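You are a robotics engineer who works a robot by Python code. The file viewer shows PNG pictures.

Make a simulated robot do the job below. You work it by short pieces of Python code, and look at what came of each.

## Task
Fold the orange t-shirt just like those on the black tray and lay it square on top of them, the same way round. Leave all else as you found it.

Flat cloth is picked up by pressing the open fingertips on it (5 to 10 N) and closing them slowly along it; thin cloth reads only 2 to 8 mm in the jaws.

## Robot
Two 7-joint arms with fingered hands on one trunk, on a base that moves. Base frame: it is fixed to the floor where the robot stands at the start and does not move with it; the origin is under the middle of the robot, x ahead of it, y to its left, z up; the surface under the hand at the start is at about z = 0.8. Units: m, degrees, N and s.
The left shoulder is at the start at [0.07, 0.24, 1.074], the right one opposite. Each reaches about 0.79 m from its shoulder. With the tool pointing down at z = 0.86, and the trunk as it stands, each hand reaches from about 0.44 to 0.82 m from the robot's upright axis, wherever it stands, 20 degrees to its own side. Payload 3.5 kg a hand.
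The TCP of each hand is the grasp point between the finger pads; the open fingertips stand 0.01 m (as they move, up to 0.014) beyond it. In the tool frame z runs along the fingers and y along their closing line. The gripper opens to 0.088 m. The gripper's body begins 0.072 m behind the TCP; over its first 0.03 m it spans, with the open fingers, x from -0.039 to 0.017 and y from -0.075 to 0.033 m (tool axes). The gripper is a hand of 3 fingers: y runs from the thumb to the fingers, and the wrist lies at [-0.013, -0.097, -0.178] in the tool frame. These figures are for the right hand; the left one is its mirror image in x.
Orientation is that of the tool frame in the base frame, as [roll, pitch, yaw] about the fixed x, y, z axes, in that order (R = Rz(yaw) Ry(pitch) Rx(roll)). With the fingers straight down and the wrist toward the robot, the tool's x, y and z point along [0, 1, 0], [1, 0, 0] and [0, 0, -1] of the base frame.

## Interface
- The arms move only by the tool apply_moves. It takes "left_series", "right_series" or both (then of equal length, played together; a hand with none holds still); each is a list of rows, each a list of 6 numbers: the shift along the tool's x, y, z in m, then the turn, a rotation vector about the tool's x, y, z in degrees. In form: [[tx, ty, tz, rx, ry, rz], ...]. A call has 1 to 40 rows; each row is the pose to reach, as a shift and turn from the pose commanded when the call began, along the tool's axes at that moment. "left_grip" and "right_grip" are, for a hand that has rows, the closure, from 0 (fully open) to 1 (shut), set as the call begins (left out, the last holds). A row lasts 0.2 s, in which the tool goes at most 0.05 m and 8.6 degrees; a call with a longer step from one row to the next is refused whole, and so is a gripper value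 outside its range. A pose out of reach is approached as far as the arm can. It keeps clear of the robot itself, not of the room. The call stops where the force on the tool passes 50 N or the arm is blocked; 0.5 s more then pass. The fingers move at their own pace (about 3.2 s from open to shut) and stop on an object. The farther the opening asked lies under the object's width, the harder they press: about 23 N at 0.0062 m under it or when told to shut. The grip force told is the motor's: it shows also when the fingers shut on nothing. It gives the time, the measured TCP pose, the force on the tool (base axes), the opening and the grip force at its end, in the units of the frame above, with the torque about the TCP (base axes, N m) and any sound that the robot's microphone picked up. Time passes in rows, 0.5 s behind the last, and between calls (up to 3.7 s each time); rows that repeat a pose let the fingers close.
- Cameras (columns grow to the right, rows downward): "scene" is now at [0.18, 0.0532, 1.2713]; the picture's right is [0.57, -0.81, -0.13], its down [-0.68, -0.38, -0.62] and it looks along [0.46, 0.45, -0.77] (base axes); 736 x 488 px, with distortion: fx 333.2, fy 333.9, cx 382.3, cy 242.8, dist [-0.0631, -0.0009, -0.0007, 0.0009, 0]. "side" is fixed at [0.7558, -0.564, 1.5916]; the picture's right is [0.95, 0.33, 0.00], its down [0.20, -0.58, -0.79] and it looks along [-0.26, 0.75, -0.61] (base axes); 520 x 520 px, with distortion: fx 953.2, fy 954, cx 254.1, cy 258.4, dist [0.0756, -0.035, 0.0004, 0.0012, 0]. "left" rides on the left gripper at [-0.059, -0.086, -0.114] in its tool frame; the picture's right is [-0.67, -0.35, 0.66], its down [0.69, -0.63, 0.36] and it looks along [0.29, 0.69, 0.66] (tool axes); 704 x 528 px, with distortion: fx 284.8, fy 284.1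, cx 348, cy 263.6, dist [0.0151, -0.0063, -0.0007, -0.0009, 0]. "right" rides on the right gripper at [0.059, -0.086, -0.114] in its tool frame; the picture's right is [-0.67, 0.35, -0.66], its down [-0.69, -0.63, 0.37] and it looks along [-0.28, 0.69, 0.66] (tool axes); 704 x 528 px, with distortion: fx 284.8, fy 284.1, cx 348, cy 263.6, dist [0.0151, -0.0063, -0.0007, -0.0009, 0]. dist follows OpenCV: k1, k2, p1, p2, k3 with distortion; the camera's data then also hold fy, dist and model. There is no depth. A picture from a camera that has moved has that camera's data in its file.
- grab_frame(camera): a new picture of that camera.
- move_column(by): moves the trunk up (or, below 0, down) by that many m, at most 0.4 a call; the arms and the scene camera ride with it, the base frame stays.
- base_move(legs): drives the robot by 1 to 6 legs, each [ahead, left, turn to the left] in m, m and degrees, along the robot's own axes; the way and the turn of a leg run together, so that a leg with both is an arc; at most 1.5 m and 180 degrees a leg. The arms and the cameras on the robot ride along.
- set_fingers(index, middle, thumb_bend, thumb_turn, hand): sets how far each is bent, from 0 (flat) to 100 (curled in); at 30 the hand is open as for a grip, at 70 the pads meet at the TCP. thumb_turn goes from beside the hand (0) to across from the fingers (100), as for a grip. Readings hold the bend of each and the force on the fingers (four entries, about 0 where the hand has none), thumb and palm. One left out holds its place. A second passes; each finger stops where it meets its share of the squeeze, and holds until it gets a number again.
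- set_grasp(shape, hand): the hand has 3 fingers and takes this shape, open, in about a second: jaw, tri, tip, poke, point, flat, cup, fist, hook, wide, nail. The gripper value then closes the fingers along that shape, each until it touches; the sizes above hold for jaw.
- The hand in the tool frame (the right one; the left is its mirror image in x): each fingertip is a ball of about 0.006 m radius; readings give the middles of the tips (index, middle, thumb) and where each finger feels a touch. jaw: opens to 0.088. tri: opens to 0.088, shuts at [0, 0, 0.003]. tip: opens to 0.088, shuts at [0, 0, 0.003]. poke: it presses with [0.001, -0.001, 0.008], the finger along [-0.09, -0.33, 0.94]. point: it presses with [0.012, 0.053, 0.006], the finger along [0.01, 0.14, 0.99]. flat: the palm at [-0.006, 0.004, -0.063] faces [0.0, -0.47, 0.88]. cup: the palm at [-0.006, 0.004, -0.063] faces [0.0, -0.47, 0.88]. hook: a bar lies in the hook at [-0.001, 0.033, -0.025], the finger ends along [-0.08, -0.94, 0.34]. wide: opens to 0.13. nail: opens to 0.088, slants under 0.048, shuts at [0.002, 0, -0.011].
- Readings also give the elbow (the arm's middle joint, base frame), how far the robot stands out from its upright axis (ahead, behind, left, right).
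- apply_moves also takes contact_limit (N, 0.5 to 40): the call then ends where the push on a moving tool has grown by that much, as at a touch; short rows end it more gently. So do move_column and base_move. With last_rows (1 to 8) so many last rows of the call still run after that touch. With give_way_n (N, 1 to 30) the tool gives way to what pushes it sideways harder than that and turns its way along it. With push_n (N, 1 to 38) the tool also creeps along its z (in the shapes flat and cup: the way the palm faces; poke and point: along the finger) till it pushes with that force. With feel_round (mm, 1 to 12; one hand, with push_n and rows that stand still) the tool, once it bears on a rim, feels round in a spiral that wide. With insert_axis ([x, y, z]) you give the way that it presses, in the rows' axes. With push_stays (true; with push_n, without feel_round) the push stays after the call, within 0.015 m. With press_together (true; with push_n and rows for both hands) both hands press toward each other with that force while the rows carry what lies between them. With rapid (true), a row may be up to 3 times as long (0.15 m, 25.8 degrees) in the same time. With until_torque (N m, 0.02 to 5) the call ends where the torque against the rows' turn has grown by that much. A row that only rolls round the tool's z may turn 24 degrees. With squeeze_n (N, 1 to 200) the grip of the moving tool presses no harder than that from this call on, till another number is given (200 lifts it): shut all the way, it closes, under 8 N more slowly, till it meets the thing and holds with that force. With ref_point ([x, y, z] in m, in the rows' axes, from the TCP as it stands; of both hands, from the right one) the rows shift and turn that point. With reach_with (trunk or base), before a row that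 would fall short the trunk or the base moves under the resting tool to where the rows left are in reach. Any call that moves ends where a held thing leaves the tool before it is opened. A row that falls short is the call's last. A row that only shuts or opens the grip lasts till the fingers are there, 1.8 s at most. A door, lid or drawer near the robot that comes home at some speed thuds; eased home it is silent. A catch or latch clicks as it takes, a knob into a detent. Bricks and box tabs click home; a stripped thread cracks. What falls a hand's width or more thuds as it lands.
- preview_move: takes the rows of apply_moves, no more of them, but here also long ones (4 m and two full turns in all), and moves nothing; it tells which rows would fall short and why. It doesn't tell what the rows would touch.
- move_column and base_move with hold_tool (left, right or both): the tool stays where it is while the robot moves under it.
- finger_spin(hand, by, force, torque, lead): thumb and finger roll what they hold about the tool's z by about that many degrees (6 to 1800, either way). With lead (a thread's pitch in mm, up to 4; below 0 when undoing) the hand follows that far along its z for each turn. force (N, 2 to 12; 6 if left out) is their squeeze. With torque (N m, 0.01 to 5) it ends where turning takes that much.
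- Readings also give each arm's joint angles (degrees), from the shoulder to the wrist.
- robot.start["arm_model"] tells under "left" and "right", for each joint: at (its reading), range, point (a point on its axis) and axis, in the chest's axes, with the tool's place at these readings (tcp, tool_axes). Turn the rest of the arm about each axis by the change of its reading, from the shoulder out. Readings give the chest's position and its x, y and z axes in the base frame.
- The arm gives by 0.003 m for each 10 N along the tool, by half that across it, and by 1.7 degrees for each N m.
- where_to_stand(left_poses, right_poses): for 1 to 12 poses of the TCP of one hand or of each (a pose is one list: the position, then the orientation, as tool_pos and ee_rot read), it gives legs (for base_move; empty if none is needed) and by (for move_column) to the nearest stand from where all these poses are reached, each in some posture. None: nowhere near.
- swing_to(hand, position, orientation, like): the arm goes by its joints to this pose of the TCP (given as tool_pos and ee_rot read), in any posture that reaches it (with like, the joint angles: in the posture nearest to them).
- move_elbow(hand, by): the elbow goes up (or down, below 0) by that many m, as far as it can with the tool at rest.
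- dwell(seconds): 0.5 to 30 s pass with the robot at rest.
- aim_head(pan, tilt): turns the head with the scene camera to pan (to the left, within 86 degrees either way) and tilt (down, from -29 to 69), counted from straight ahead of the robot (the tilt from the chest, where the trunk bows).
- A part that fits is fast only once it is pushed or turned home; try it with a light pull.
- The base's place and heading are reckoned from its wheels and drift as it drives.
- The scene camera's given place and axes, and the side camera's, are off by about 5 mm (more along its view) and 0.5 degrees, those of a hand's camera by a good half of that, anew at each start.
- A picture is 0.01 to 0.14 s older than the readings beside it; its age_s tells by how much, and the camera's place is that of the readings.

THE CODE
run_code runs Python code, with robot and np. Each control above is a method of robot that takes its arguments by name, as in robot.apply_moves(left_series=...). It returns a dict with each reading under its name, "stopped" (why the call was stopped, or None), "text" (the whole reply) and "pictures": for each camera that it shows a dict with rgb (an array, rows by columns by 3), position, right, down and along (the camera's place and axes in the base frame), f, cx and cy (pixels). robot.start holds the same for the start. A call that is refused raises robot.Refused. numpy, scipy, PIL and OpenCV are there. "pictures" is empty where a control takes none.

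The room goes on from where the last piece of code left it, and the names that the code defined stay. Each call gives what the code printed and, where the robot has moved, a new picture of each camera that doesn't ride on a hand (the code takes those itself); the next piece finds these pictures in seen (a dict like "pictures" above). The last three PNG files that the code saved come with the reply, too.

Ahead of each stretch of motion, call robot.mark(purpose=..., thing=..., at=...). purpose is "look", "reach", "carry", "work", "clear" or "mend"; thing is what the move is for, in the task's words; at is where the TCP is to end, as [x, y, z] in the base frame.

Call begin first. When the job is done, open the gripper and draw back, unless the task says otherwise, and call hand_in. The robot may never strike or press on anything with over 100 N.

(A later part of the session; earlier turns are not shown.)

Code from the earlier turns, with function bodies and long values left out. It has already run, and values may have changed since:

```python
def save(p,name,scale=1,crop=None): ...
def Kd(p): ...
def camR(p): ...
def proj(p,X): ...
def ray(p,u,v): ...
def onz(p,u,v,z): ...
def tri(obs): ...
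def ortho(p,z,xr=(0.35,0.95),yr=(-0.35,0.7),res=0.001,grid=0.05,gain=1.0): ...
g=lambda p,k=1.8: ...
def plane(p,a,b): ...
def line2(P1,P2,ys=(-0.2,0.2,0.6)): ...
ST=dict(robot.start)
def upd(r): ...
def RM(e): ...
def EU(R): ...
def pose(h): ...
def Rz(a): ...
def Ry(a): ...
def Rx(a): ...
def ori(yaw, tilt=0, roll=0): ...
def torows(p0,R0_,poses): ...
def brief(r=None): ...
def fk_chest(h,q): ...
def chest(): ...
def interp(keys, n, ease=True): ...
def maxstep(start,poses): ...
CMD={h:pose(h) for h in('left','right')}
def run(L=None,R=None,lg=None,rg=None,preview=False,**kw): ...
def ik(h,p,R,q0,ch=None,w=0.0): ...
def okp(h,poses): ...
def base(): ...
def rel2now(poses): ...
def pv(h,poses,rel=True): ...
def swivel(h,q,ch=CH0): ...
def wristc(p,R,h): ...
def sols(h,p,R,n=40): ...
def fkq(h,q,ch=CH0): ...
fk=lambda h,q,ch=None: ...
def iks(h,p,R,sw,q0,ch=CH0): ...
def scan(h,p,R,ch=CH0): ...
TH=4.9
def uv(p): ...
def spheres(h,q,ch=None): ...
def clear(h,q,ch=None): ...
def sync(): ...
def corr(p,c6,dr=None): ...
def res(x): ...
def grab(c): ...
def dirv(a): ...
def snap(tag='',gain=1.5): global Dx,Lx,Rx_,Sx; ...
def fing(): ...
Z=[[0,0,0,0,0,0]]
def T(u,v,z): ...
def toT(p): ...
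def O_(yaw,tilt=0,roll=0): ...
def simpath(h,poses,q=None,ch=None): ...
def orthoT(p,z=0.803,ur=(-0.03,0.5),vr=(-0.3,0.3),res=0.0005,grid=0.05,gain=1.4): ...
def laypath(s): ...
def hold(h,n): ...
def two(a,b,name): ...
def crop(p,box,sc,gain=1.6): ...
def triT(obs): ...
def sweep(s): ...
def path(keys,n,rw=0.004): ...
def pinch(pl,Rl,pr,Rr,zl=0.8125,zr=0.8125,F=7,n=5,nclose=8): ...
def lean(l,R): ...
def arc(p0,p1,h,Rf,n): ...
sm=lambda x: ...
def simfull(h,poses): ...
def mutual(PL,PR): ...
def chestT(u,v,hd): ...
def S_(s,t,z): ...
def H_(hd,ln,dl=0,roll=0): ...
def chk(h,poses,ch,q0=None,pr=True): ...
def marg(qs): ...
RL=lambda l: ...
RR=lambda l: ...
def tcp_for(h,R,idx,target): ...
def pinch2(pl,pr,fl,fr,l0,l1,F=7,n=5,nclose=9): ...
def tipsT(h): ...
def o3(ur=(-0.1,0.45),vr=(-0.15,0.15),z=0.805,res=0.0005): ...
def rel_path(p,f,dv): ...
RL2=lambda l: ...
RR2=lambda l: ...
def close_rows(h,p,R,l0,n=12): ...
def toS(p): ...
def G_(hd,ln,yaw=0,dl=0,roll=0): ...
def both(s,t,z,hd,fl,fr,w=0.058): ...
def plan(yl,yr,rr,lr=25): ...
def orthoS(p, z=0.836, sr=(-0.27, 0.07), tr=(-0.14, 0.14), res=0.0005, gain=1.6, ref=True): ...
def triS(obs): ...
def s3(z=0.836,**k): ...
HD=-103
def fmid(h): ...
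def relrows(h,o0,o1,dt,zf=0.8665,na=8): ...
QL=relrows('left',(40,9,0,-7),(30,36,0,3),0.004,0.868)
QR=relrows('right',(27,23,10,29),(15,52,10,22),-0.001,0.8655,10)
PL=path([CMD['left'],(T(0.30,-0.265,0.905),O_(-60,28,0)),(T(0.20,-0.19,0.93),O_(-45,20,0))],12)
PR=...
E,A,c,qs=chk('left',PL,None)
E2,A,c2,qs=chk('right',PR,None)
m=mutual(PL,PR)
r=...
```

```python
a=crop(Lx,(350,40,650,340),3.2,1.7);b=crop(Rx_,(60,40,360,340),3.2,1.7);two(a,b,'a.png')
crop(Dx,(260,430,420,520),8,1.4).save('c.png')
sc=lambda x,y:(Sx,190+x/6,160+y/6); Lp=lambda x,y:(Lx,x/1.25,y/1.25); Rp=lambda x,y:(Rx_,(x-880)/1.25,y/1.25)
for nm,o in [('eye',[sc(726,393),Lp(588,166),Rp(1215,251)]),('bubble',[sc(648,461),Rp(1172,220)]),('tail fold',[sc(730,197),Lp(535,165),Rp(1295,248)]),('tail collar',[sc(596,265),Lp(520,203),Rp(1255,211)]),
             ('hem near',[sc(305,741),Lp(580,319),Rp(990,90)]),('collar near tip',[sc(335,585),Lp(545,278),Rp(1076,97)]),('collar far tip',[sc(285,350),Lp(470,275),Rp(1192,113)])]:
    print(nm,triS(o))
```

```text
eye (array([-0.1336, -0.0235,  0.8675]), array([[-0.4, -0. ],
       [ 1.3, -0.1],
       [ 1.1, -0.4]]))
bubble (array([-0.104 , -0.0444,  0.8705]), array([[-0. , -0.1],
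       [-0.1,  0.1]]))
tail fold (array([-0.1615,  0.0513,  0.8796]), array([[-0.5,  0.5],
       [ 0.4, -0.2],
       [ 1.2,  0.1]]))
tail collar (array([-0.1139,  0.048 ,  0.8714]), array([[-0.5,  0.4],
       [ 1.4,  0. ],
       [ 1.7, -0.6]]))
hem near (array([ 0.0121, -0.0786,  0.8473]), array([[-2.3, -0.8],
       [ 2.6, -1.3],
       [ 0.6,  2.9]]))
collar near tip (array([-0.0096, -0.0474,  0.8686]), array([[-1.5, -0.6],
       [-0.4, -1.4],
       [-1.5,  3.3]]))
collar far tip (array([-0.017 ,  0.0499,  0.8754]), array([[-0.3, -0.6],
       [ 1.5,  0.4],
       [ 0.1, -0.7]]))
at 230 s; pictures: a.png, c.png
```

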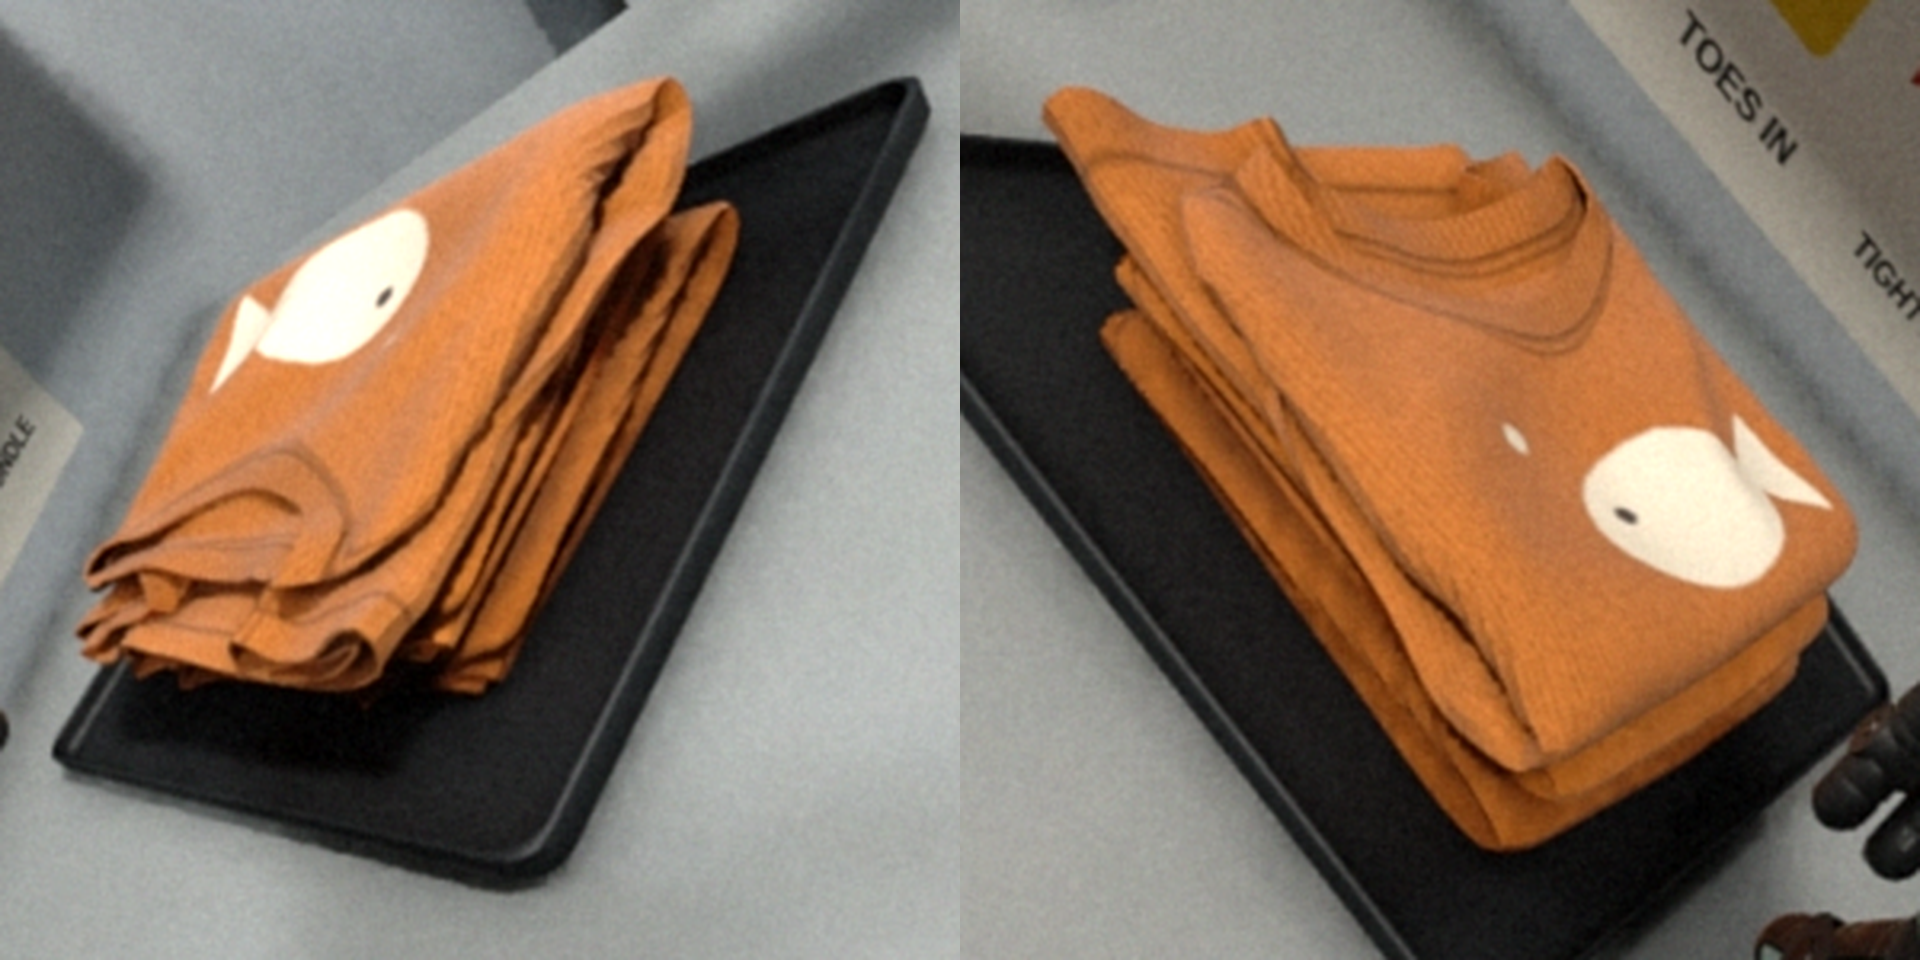

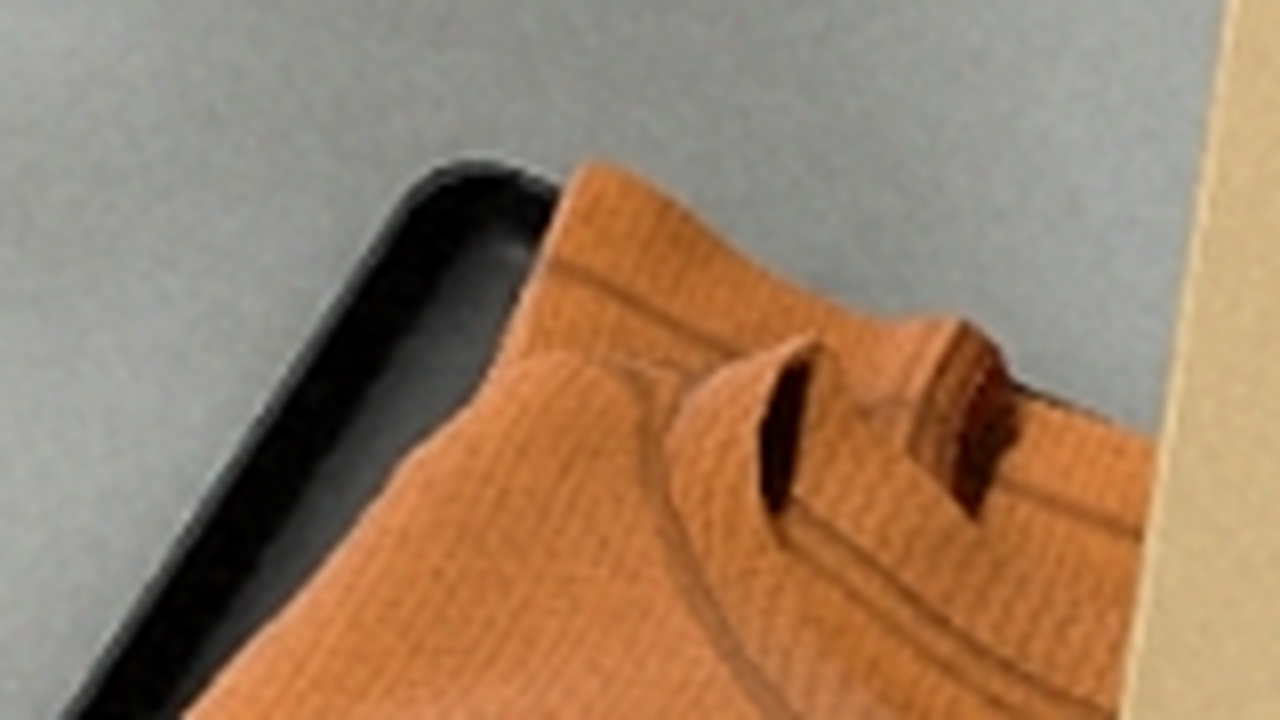

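```python
sync()
Rp_=O_(-13,0,0)
PR=path([CMD['right'],(S_(-0.09,-0.05,0.93),O_(-9,2,0)),(S_(-0.04,0.0,0.897),Rp_),(S_(-0.037,0.0,0.8635),Rp_)],17)
PR+=[(S_(-0.037+0.0042*i,0.0,0.863),Rp_) for i in range(1,6)]
print(maxstep(CMD['right'],PR))
E2,A,c2,qs=chk('right',PR,None);print(E2,c2,marg(qs),np.round(qs[-1]));m=mutual([CMD['left']]*len(PR),PR)
a=pv('right',PR,False);print(a)
if 'every row' in a and c2[0]>0.035 and m>0.005:
    robot.mark(purpose='work',thing='folded orange t-shirt (draw the collar level with the hem)',at=list(map(float,PR[-1][0])))
    r=run(None,PR,rg=0.0);fing()
    p,R=pose('right');print([np.round(toS(p+R@t),4) for t in tipsT('right')])
    snap();two(crop(Lx,(350,40,650,340),3.2,1.7),crop(Dx,(260,400,420,520),6,1.4),'a.png');s3(0.86)
```

```text
(np.float64(0.023450025944652644), np.float64(1.2608129074402177))
0.01214031105181292 [0.061 0.085] 5.0 [111. -18. -91.  11. 103. -55.  46.]
mutual 0.01
right hand would fall short: row 13, 14, 15, 16, 17, 18, 19, 20, 21, 22 (row 13: the arm would meet the robot's body; short by 0.017 m and 1.0 degrees; no clear posture reaches the last pose from here; it does with the base 0.1 m ahead and 0.0 to the left; it does with the tool turned by [-4.0, -30.0, 0.0] degrees about the base axes; with reach_with the robot looks for a place from which the rows are in reach)
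at 230 s; pictures: scene, side
```

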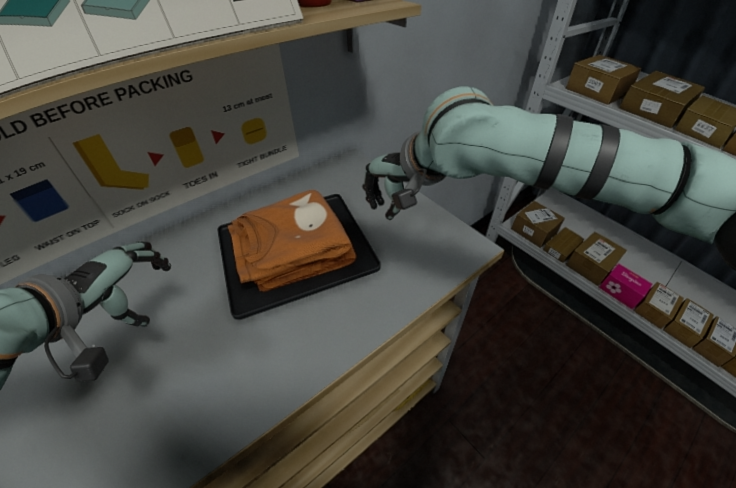

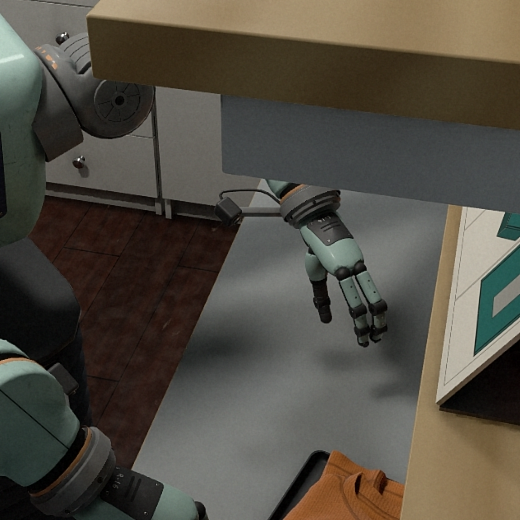

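```python
for ro in (20,28,35):
    Rp_=O_(-13,1,ro)
    PR=path([CMD['right'],(S_(-0.09,-0.05,0.93),O_(-9,3,ro*0.6)),(S_(-0.04,0.0,0.897),Rp_),(S_(-0.037,0.0,0.8635),Rp_)],17)
    PR+=[(S_(-0.037+0.0042*i,0.0,0.863),Rp_) for i in range(1,6)]
    X=PR+[(S_(0.0,0,0.89),Rp_)]
    E2,A,c2,qs=chk('right',X,None);print(ro,E2,c2,marg(qs),np.round(qs[-1]));m=mutual([CMD['left']]*len(X),X)
    print(pv('right',X,False))
    print([np.round(toS(PR[-1][0]+Rp_@np.array(t)),4) for t in ([0.005,0.049,0.002],[-0.009,0.05,0.003],[0,-0.05,0.001])])
```

```text
20 0.003061380910476129 [0.075 0.081] 9.0 [110. -14. -86.  11. 120. -49.  37.]
mutual 0.035
right hand would fall short: row 18, 19, 20, 21, 22, 23 (row 18: the arm would meet the robot's body; short by 0.004 m and 0.0 degrees; the last pose is in reach with the trunk moved by -0.05 m; with reach_with the robot looks for a place from which the rows are in reach)
[array([-0.0106,  0.049 ,  0.8637]), array([-0.0234,  0.0501,  0.858 ]), array([-0.0157, -0.05  ,  0.8612])]
28 0.0008379910008529236 [0.084 0.079] 9.0 [107. -12. -75.  11. 118. -47.  31.]
mutual 0.052
right hand would fall short: row 22, 23 (row 22: the arm would meet the robot's body; short by 0.004 m and 0.0 degrees; the last pose is in reach with the trunk moved by -0.15 m; with reach_with the robot looks for a place from which the rows are in reach)
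[array([-0.0106,  0.049 ,  0.8644]), array([-0.0225,  0.0501,  0.857 ]), array([-0.0155, -0.05  ,  0.8612])]
35 0.0003442436296744933 [0.093 0.077] 9.0 [103.  -9. -63.  16. 111. -46.  30.]
mutual 0.067
every row is in reach
[array([-0.0108,  0.049 ,  0.8651]), array([-0.0217,  0.0501,  0.8563]), array([-0.0154, -0.05  ,  0.8613])]
at 230 s; pictures: scene, side
```

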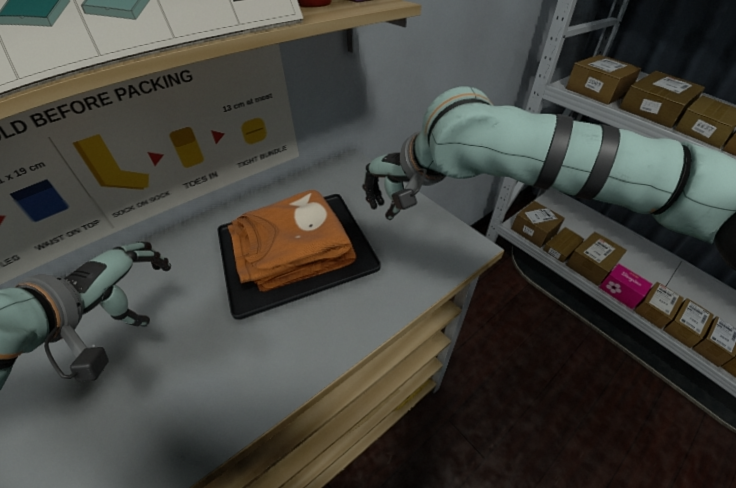

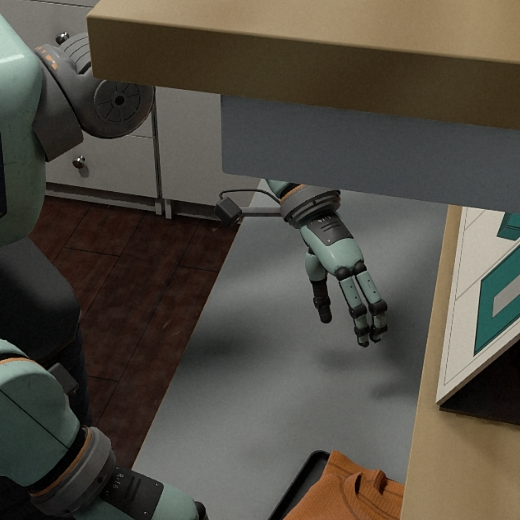

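```python
ql=np.array(ST['left_joint angles'],float);qr=np.array(ST['right_joint angles'],float)
u,v,_=toT(base()[0]);hd=base()[1]-TH
cl=[(clear('left',ql,chestT(u,v,hd+a)),clear('right',qr,chestT(u,v,hd+a))) for a in (0,5,10,15,20)];print(np.array(cl).reshape(5,4))
if np.min(cl)>0.04:
    robot.mark(purpose='reach',thing='shoulders of the folded orange t-shirt',at=list(map(float,T(0.225,-0.337,0.945))))
    r=upd(robot.base_move(legs=[[0,0,20]]));brief(r);sync()
    snap();s3(0.865);print(toS(CMD['right'][0]))
    crop(Sx,(280,130,560,340),5,1.6).save('sc.png')
```

```text
[[0.119 0.165 0.162 0.17 ]
 [0.119 0.165 0.135 0.17 ]
 [0.121 0.165 0.114 0.17 ]
 [0.126 0.165 0.096 0.17 ]
 [0.133 0.165 0.079 0.17 ]]
t 231.2 stopped None base [0.0592, 0.1674, -15.2] chest [0.099, 0.1575, 1.0798]
  left [0.5781, 0.3468, 0.9306] [160.2, -0.1, 69.9] F [-1.7, 0.1, 0.9] gap 0.0623 gf 0.0 elb [0.308, 0.622, 1.215] q [20.0, 120.4, -21.4, 144.1, 33.7, -44.2, 112.5]
  right [0.6426, 0.0135, 0.9447] [174.7, 0.0, 114.7] F [-1.1, -0.9, -1.0] gap 0.0202 gf 0.0 elb [0.344, -0.254, 1.111] q [99.2, 45.6, -72.6, 92.1, 88.2, -63.0, 52.3]
[-0.0302 -0.0609  0.9447]
at 231 s; pictures: scene, side, hands.png, o.png, sc.png
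```

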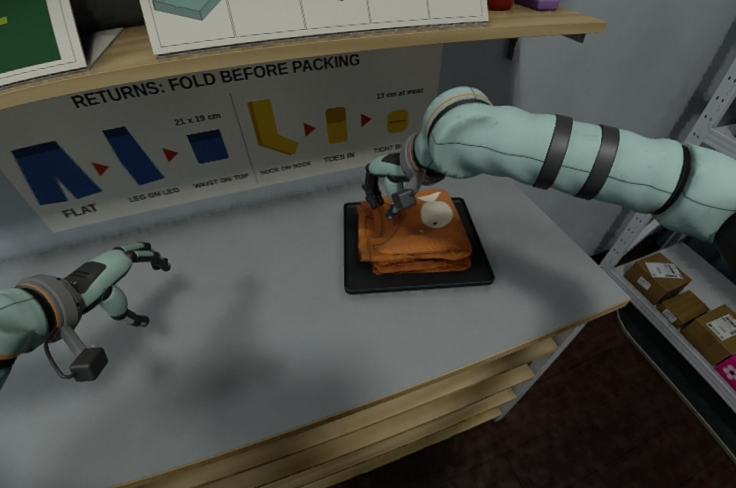

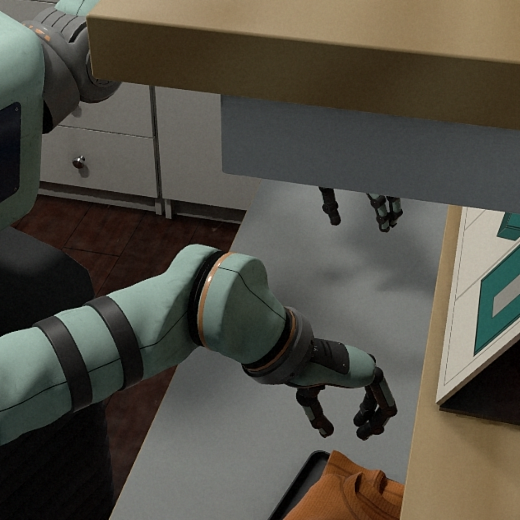

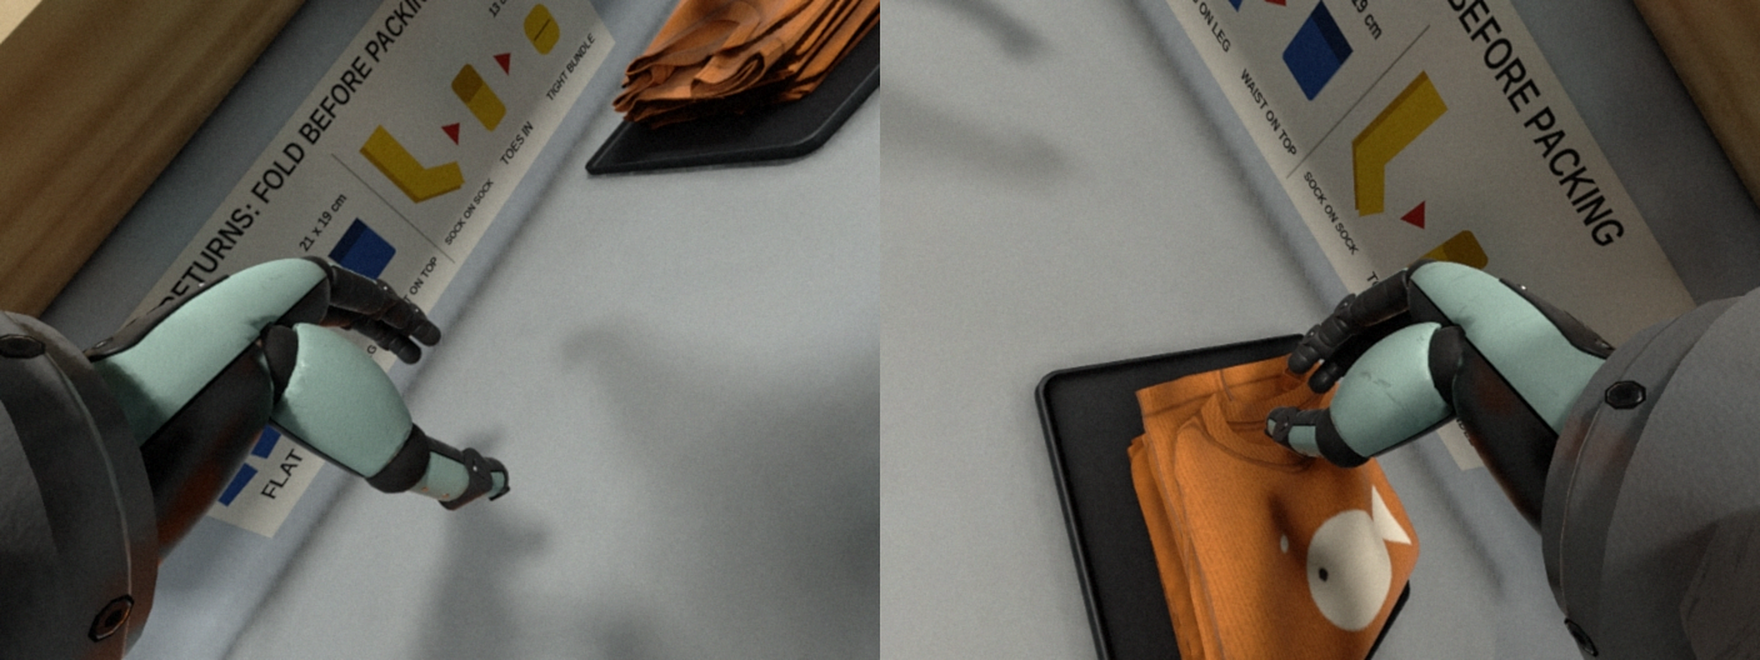

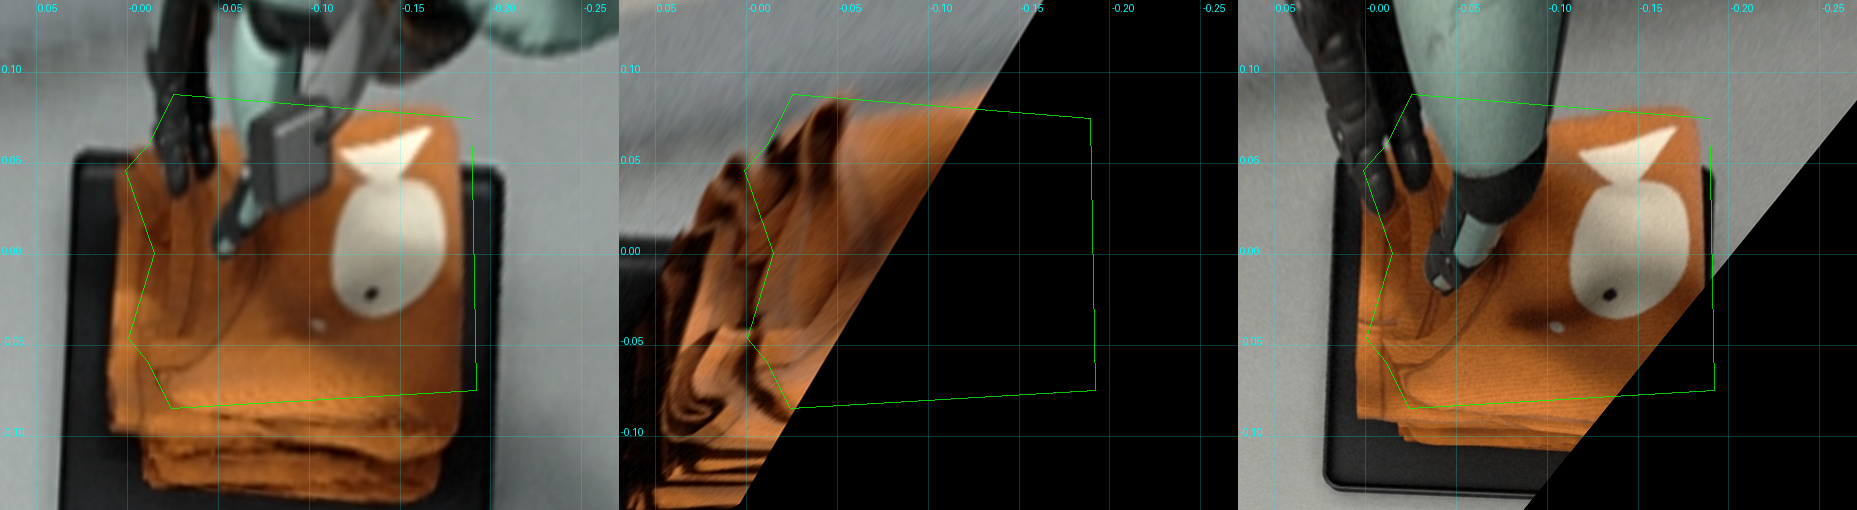

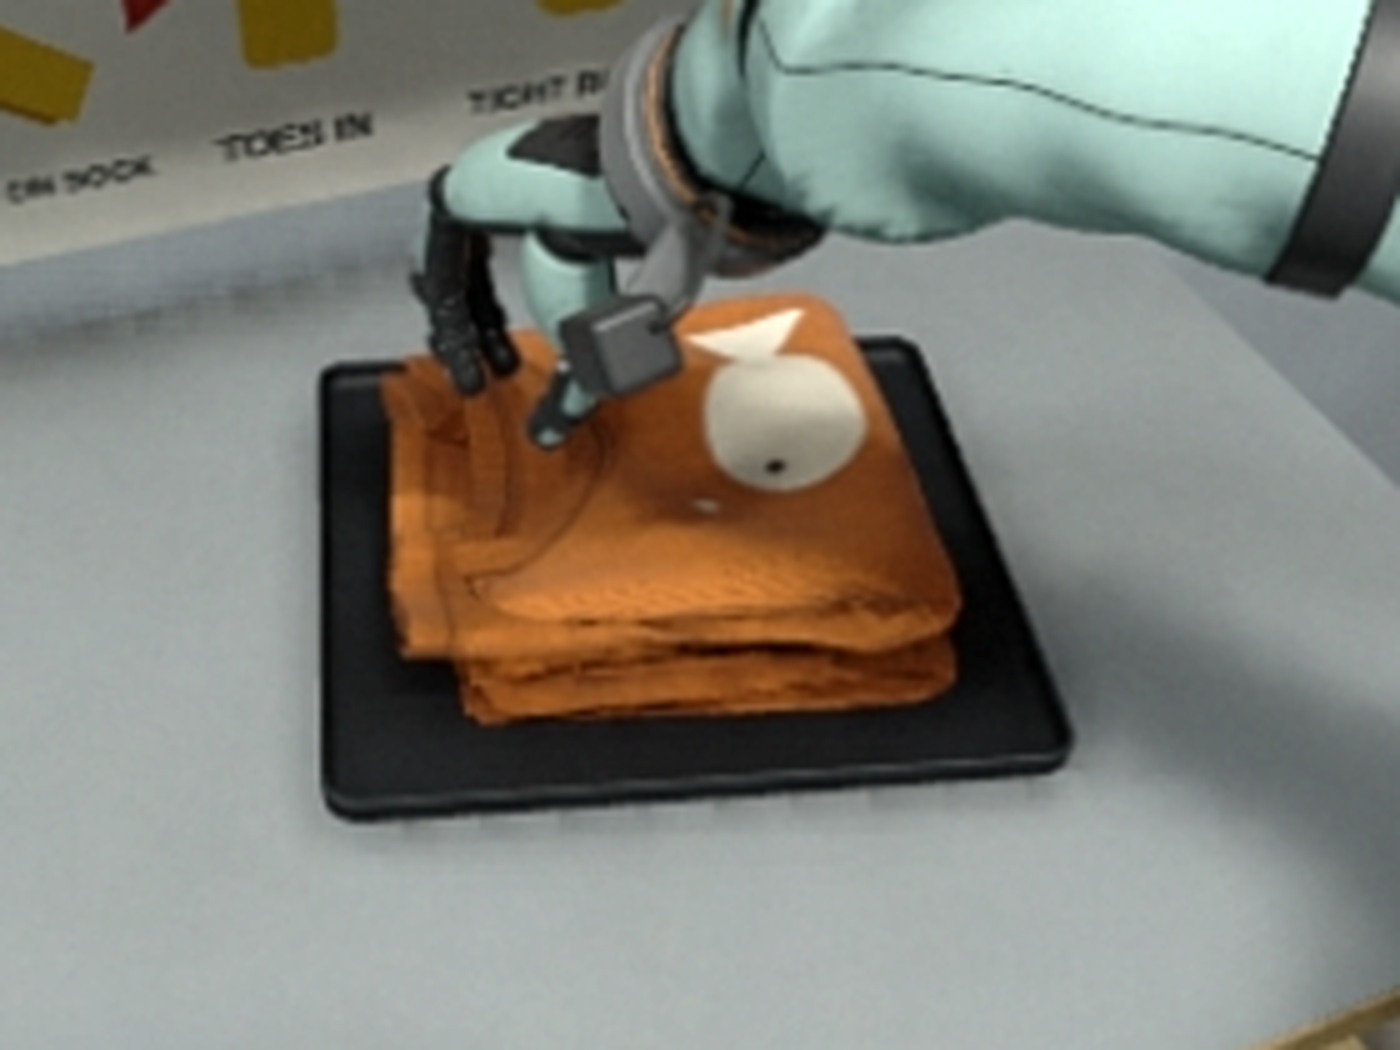

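```python
Rp_=O_(-13,1,6)
PR=path([CMD['right'],(S_(-0.038,-0.004,0.90),O_(-10,2,5)),(S_(-0.039,-0.002,0.864),Rp_)],15,rw=0.002)
PR+=[(S_(-0.039+0.0042*i,-0.002,0.8635),Rp_) for i in range(1,6)]
print(maxstep(CMD['right'],PR),np.round([p[2] for p,R in PR],3))
E2,A,c2,qs=chk('right',PR,None);print(E2,c2,marg(qs),np.round(qs[-1]))
a=pv('right',PR,False);print(a)
if 'every row' in a and c2[0]>0.035:
    robot.mark(purpose='work',thing='folded orange t-shirt (draw the collar level with the hem)',at=list(map(float,PR[-1][0])))
    r=run(None,PR,rg=0.0);fing()
    p,R=pose('right');print([np.round(toS(p+R@t),4) for t in tipsT('right')])
    snap();two(crop(Sx,(330,160,510,310),5.4,1.6),crop(Rx_,(150,228,450,528),2.7,1.6),'a.png');s3(0.865)
```

```text
(np.float64(0.009156313288750837), np.float64(3.6837259411814793)) [0.944 0.943 0.941 0.938 0.934 0.928 0.922 0.915 0.908 0.9   0.893 0.884 0.875 0.869 0.864 0.864 0.864 0.864 0.864 0.864]
2.591058557045999e-08 [0.063 0.084] 52.0 [ 98.  29. -80.  70.  77. -68.  86.]
every row is in reach
t 236.3 stopped None base [0.0592, 0.1674, -15.3] chest [0.0991, 0.1582, 1.0798]
  left [0.5782, 0.347, 0.9306] [160.2, 0.0, 69.9] F [-1.6, 0.3, 0.6] gap 0.0623 gf 0.1 elb [0.309, 0.621, 1.216] q [20.0, 120.4, -21.4, 144.1, 33.7, -44.2, 112.5]
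  right [0.7033, 0.0181, 0.8638] [179.1, -5.7, 82.0] F [-1.0, -2.6, 0.6] gap 0.083 gf 0.1 elb [0.3799, -0.184, 1.074] q [97.6, 29.4, -78.7, 71.0, 77.2, -69.5, 86.3]
    left ff [0.0, 0.0, 0.1, 0.0, 0.0, 0.0] tips [[-0.0053, 0.0356, 0.004], [0.0093, 0.0374, 0.0038], [-0.0003, -0.0379, 0.0032]]
    right ff [0.0, 0.1, 0.0, 0.0, 0.0, 0.0] tips [[0.0051, 0.0505, 0.0021], [-0.0099, 0.0495, 0.0031], [0.0002, -0.0499, 0.001]]
[array([-0.0118,  0.0491,  0.863 ]), array([-0.0266,  0.0481,  0.8605]), array([-0.0168, -0.0513,  0.862 ])]
at 236 s; pictures: scene, side, hands.png, a.png, o.png
```

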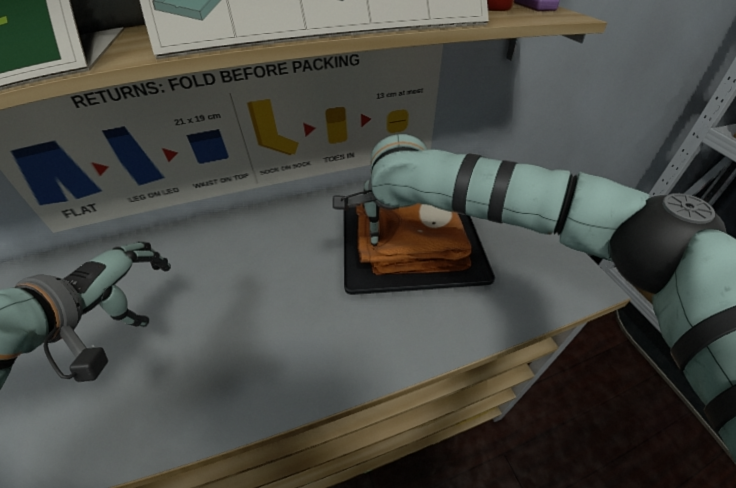

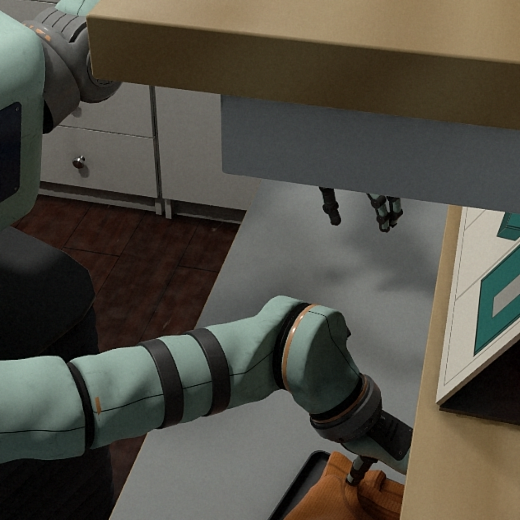

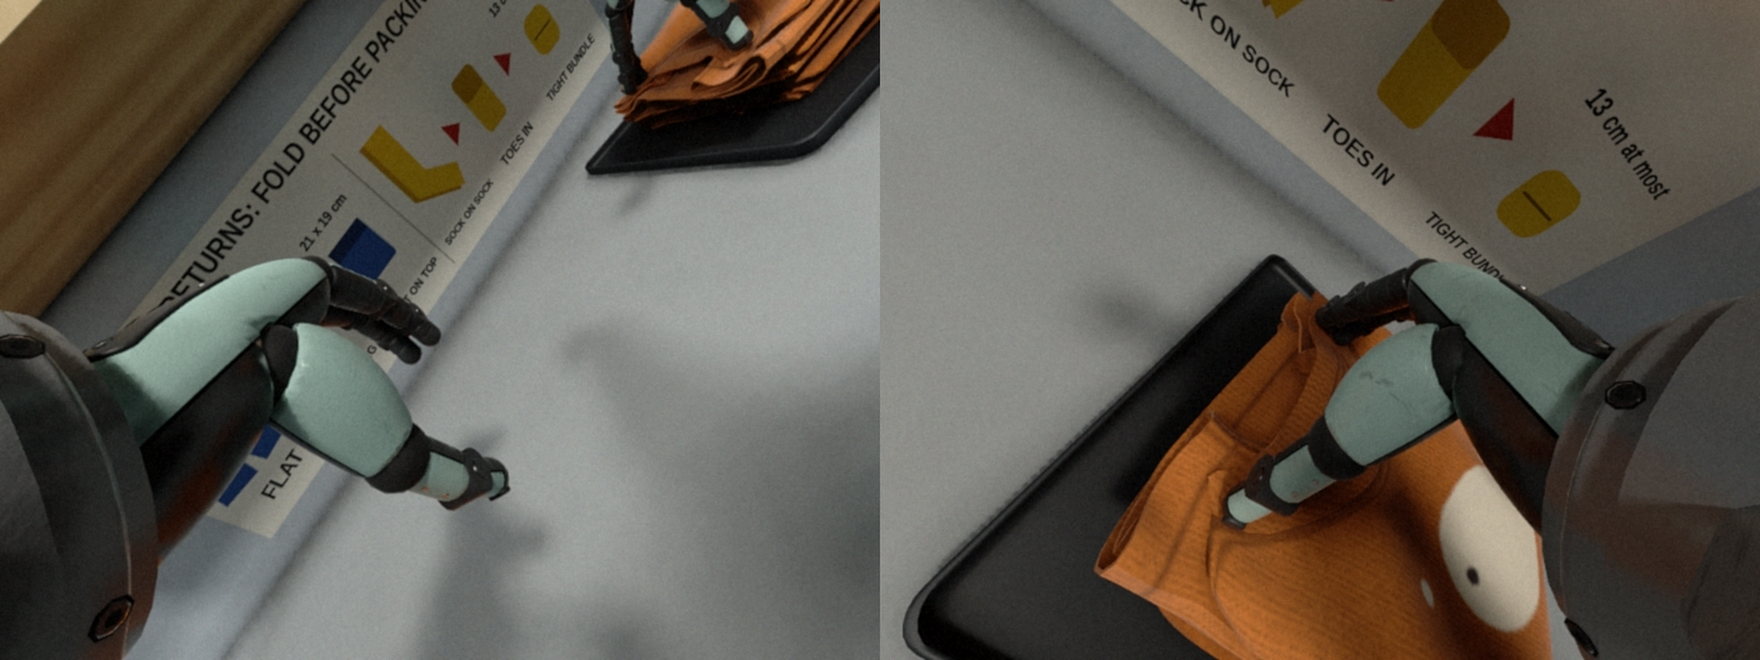

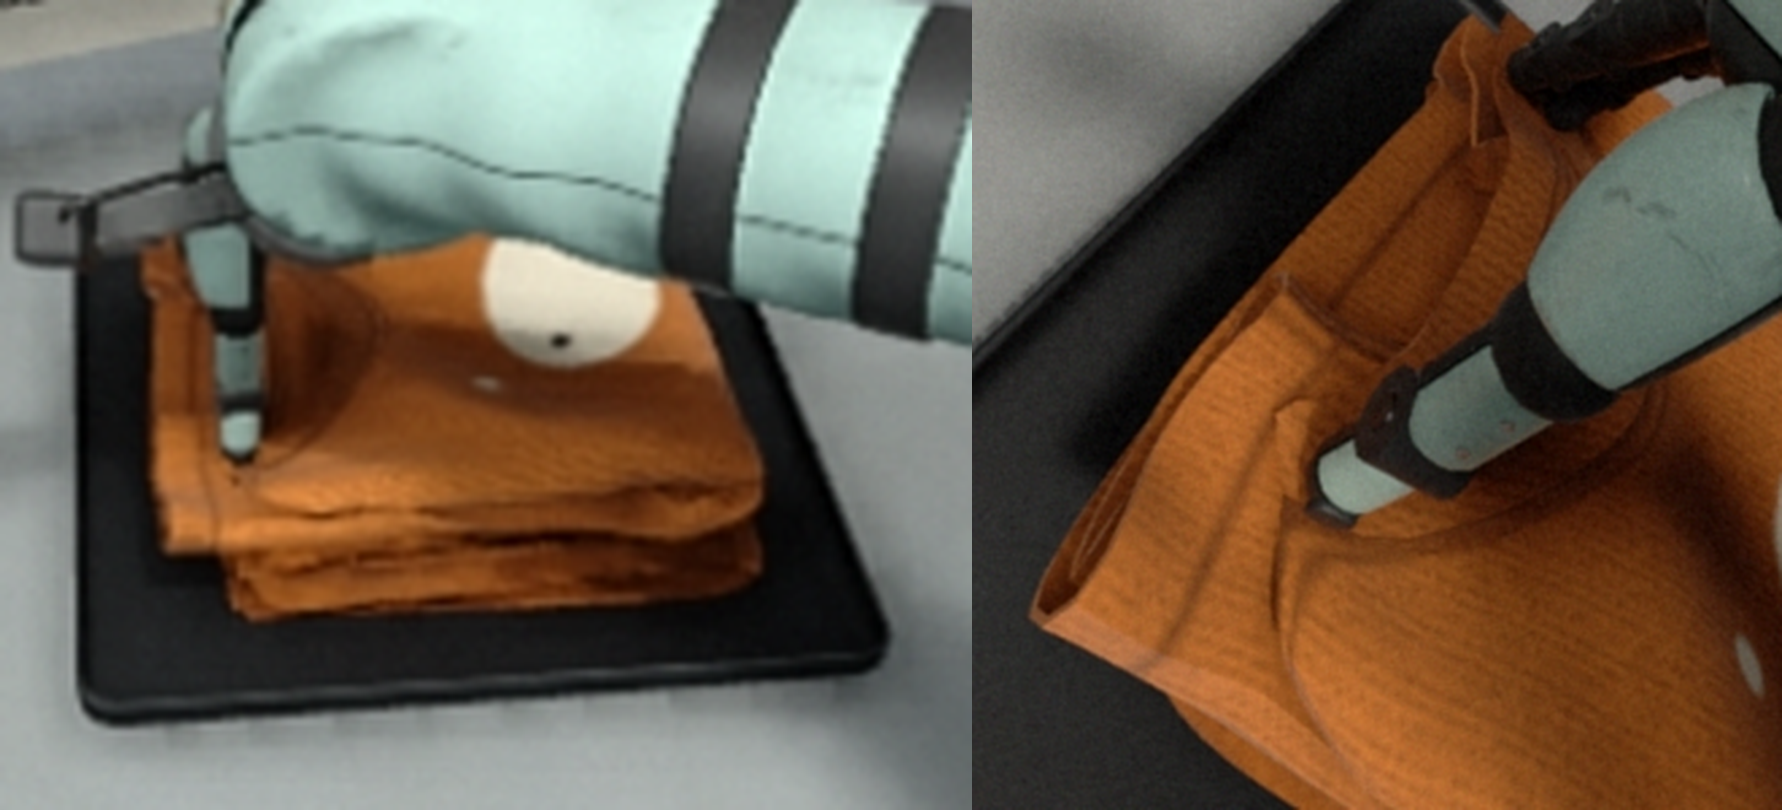

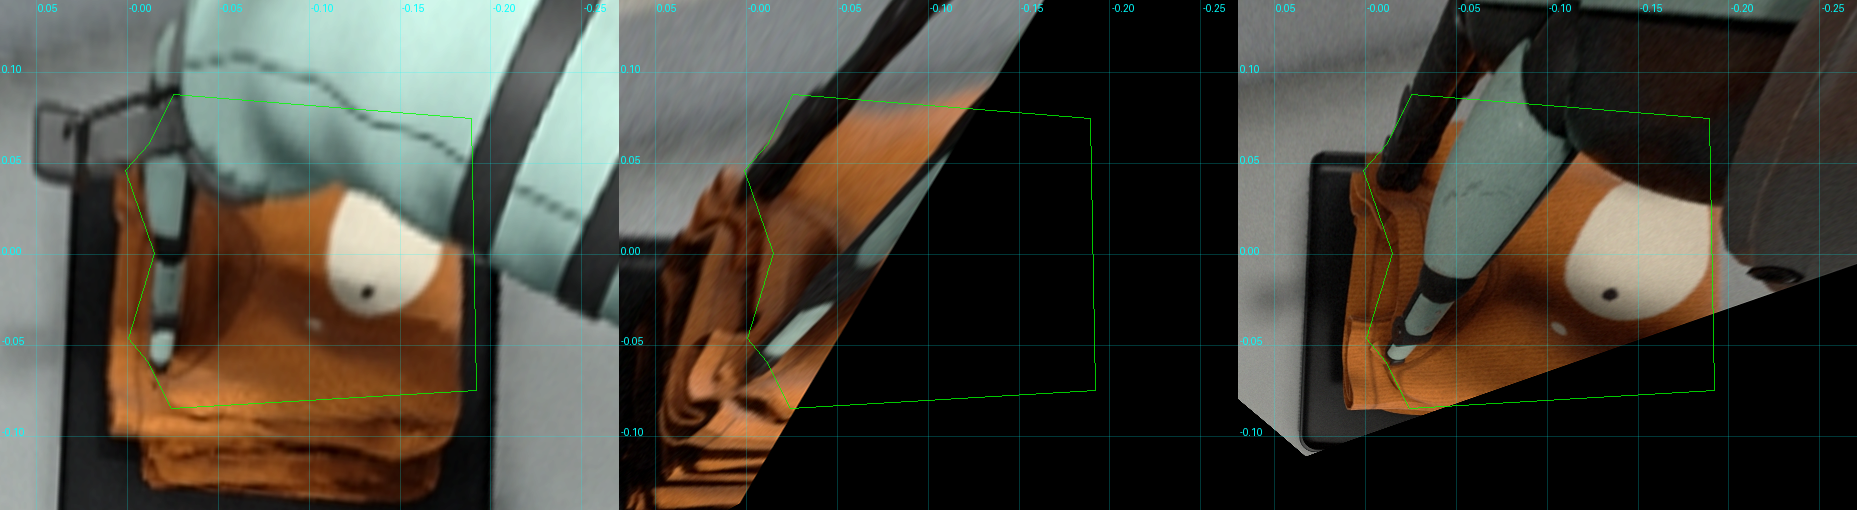

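```python
Sx0,Rx0=Sx,Rx_
Rq=O_(-13,1.5,2)
PR=path([CMD['right'],(S_(-0.018,-0.002,0.878),Rp_),(S_(-0.03,-0.002,0.884),Rq),(S_(-0.043,-0.002,0.877),Rq),(S_(-0.044,-0.002,0.861),Rq)],7)
robot.mark(purpose='work',thing='folded orange t-shirt (draw the collar level with the hem)',at=list(map(float,S_(-0.024,-0.002,0.858))))
run(None,PR)
r=upd(robot.apply_moves(right_series=Z*5,push_n=5));brief(r);sync()
p,R=CMD['right'];print(toS(p))
d=S_(1,0,0)-S_(0,0,0)
r=run(None,[(p+d*0.0033*i,R) for i in range(1,7)],push_n=5);fing()
p,R=pose('right');print([np.round(toS(p+R@t),4) for t in tipsT('right')])
snap();two(crop(Sx,(330,160,510,310),5.4,1.6),crop(Rx_,(150,228,450,528),2.7,1.6),'a.png');s3(0.865)
```

```text
t 238.2 stopped None base [0.0592, 0.1674, -15.3] chest [0.0989, 0.1581, 1.0796]
  left [0.578, 0.3468, 0.9308] [160.2, -0.1, 69.9] F [-1.6, 0.4, 0.5] gap 0.0623 gf 0.0 elb [0.309, 0.621, 1.216] q [20.1, 120.5, -21.5, 144.1, 33.7, -44.2, 112.6]
  right [0.6995, -0.0076, 0.8616] [178.3, -2.0, 82.1] F [0.4, -3.3, 4.5] gap 0.0828 gf 0.0 elb [0.375, -0.196, 1.08] q [98.1, 32.1, -81.0, 73.3, 76.6, -70.5, 86.2]
t 239.4 stopped None base [0.0592, 0.1674, -15.3] chest [0.099, 0.1581, 1.0795]
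  left [0.5781, 0.3469, 0.9307] [160.2, 0.0, 69.9] F [-1.5, 0.4, 0.5] gap 0.0623 gf 0.0 elb [0.309, 0.621, 1.216] q [20.1, 120.5, -21.5, 144.1, 33.7, -44.2, 112.6]
  right [0.6997, -0.0075, 0.8616] [178.3, -2.0, 82.1] F [0.3, -3.4, 4.7] gap 0.0881 gf 0.1 elb [0.375, -0.196, 1.08] q [98.1, 32.1, -81.0, 73.3, 76.6, -70.5, 86.2]
[-0.0429 -0.0014  0.8616]
t 241.1 stopped None base [0.0592, 0.1674, -15.3] chest [0.0988, 0.1581, 1.0796]
  left [0.578, 0.3469, 0.9308] [160.2, -0.1, 69.9] F [-1.6, 0.2, 0.6] gap 0.0623 gf 0.1 elb [0.309, 0.621, 1.216] q [20.1, 120.5, -21.5, 144.1, 33.7, -44.2, 112.6]
  right [0.7018, 0.0119, 0.8606] [178.3, -2.0, 82.0] F [-0.4, -6.1, 3.2] gap 0.0821 gf 0.1 elb [0.381, -0.181, 1.0779] q [98.7, 29.0, -81.0, 71.2, 76.4, -71.4, 87.4]
    left ff [0.0, 0.0, 0.0, 0.0, 0.0, 0.1] tips [[-0.0053, 0.0356, 0.004], [0.0093, 0.0374, 0.0038], [-0.0003, -0.0379, 0.0032]]
    right ff [0.1, 0.0, 0.0, 0.1, 0.0, 0.0] tips [[0.0051, 0.0505, 0.0021], [-0.0098, 0.0502, 0.0039], [0.0002, -0.0499, 0.001]]
[array([-0.0182,  0.0485,  0.8602]), array([-0.033 ,  0.0483,  0.8579]), array([-0.0232, -0.0519,  0.8581])]
at 241 s; pictures: scene, side, hands.png, a.png, o.png
```

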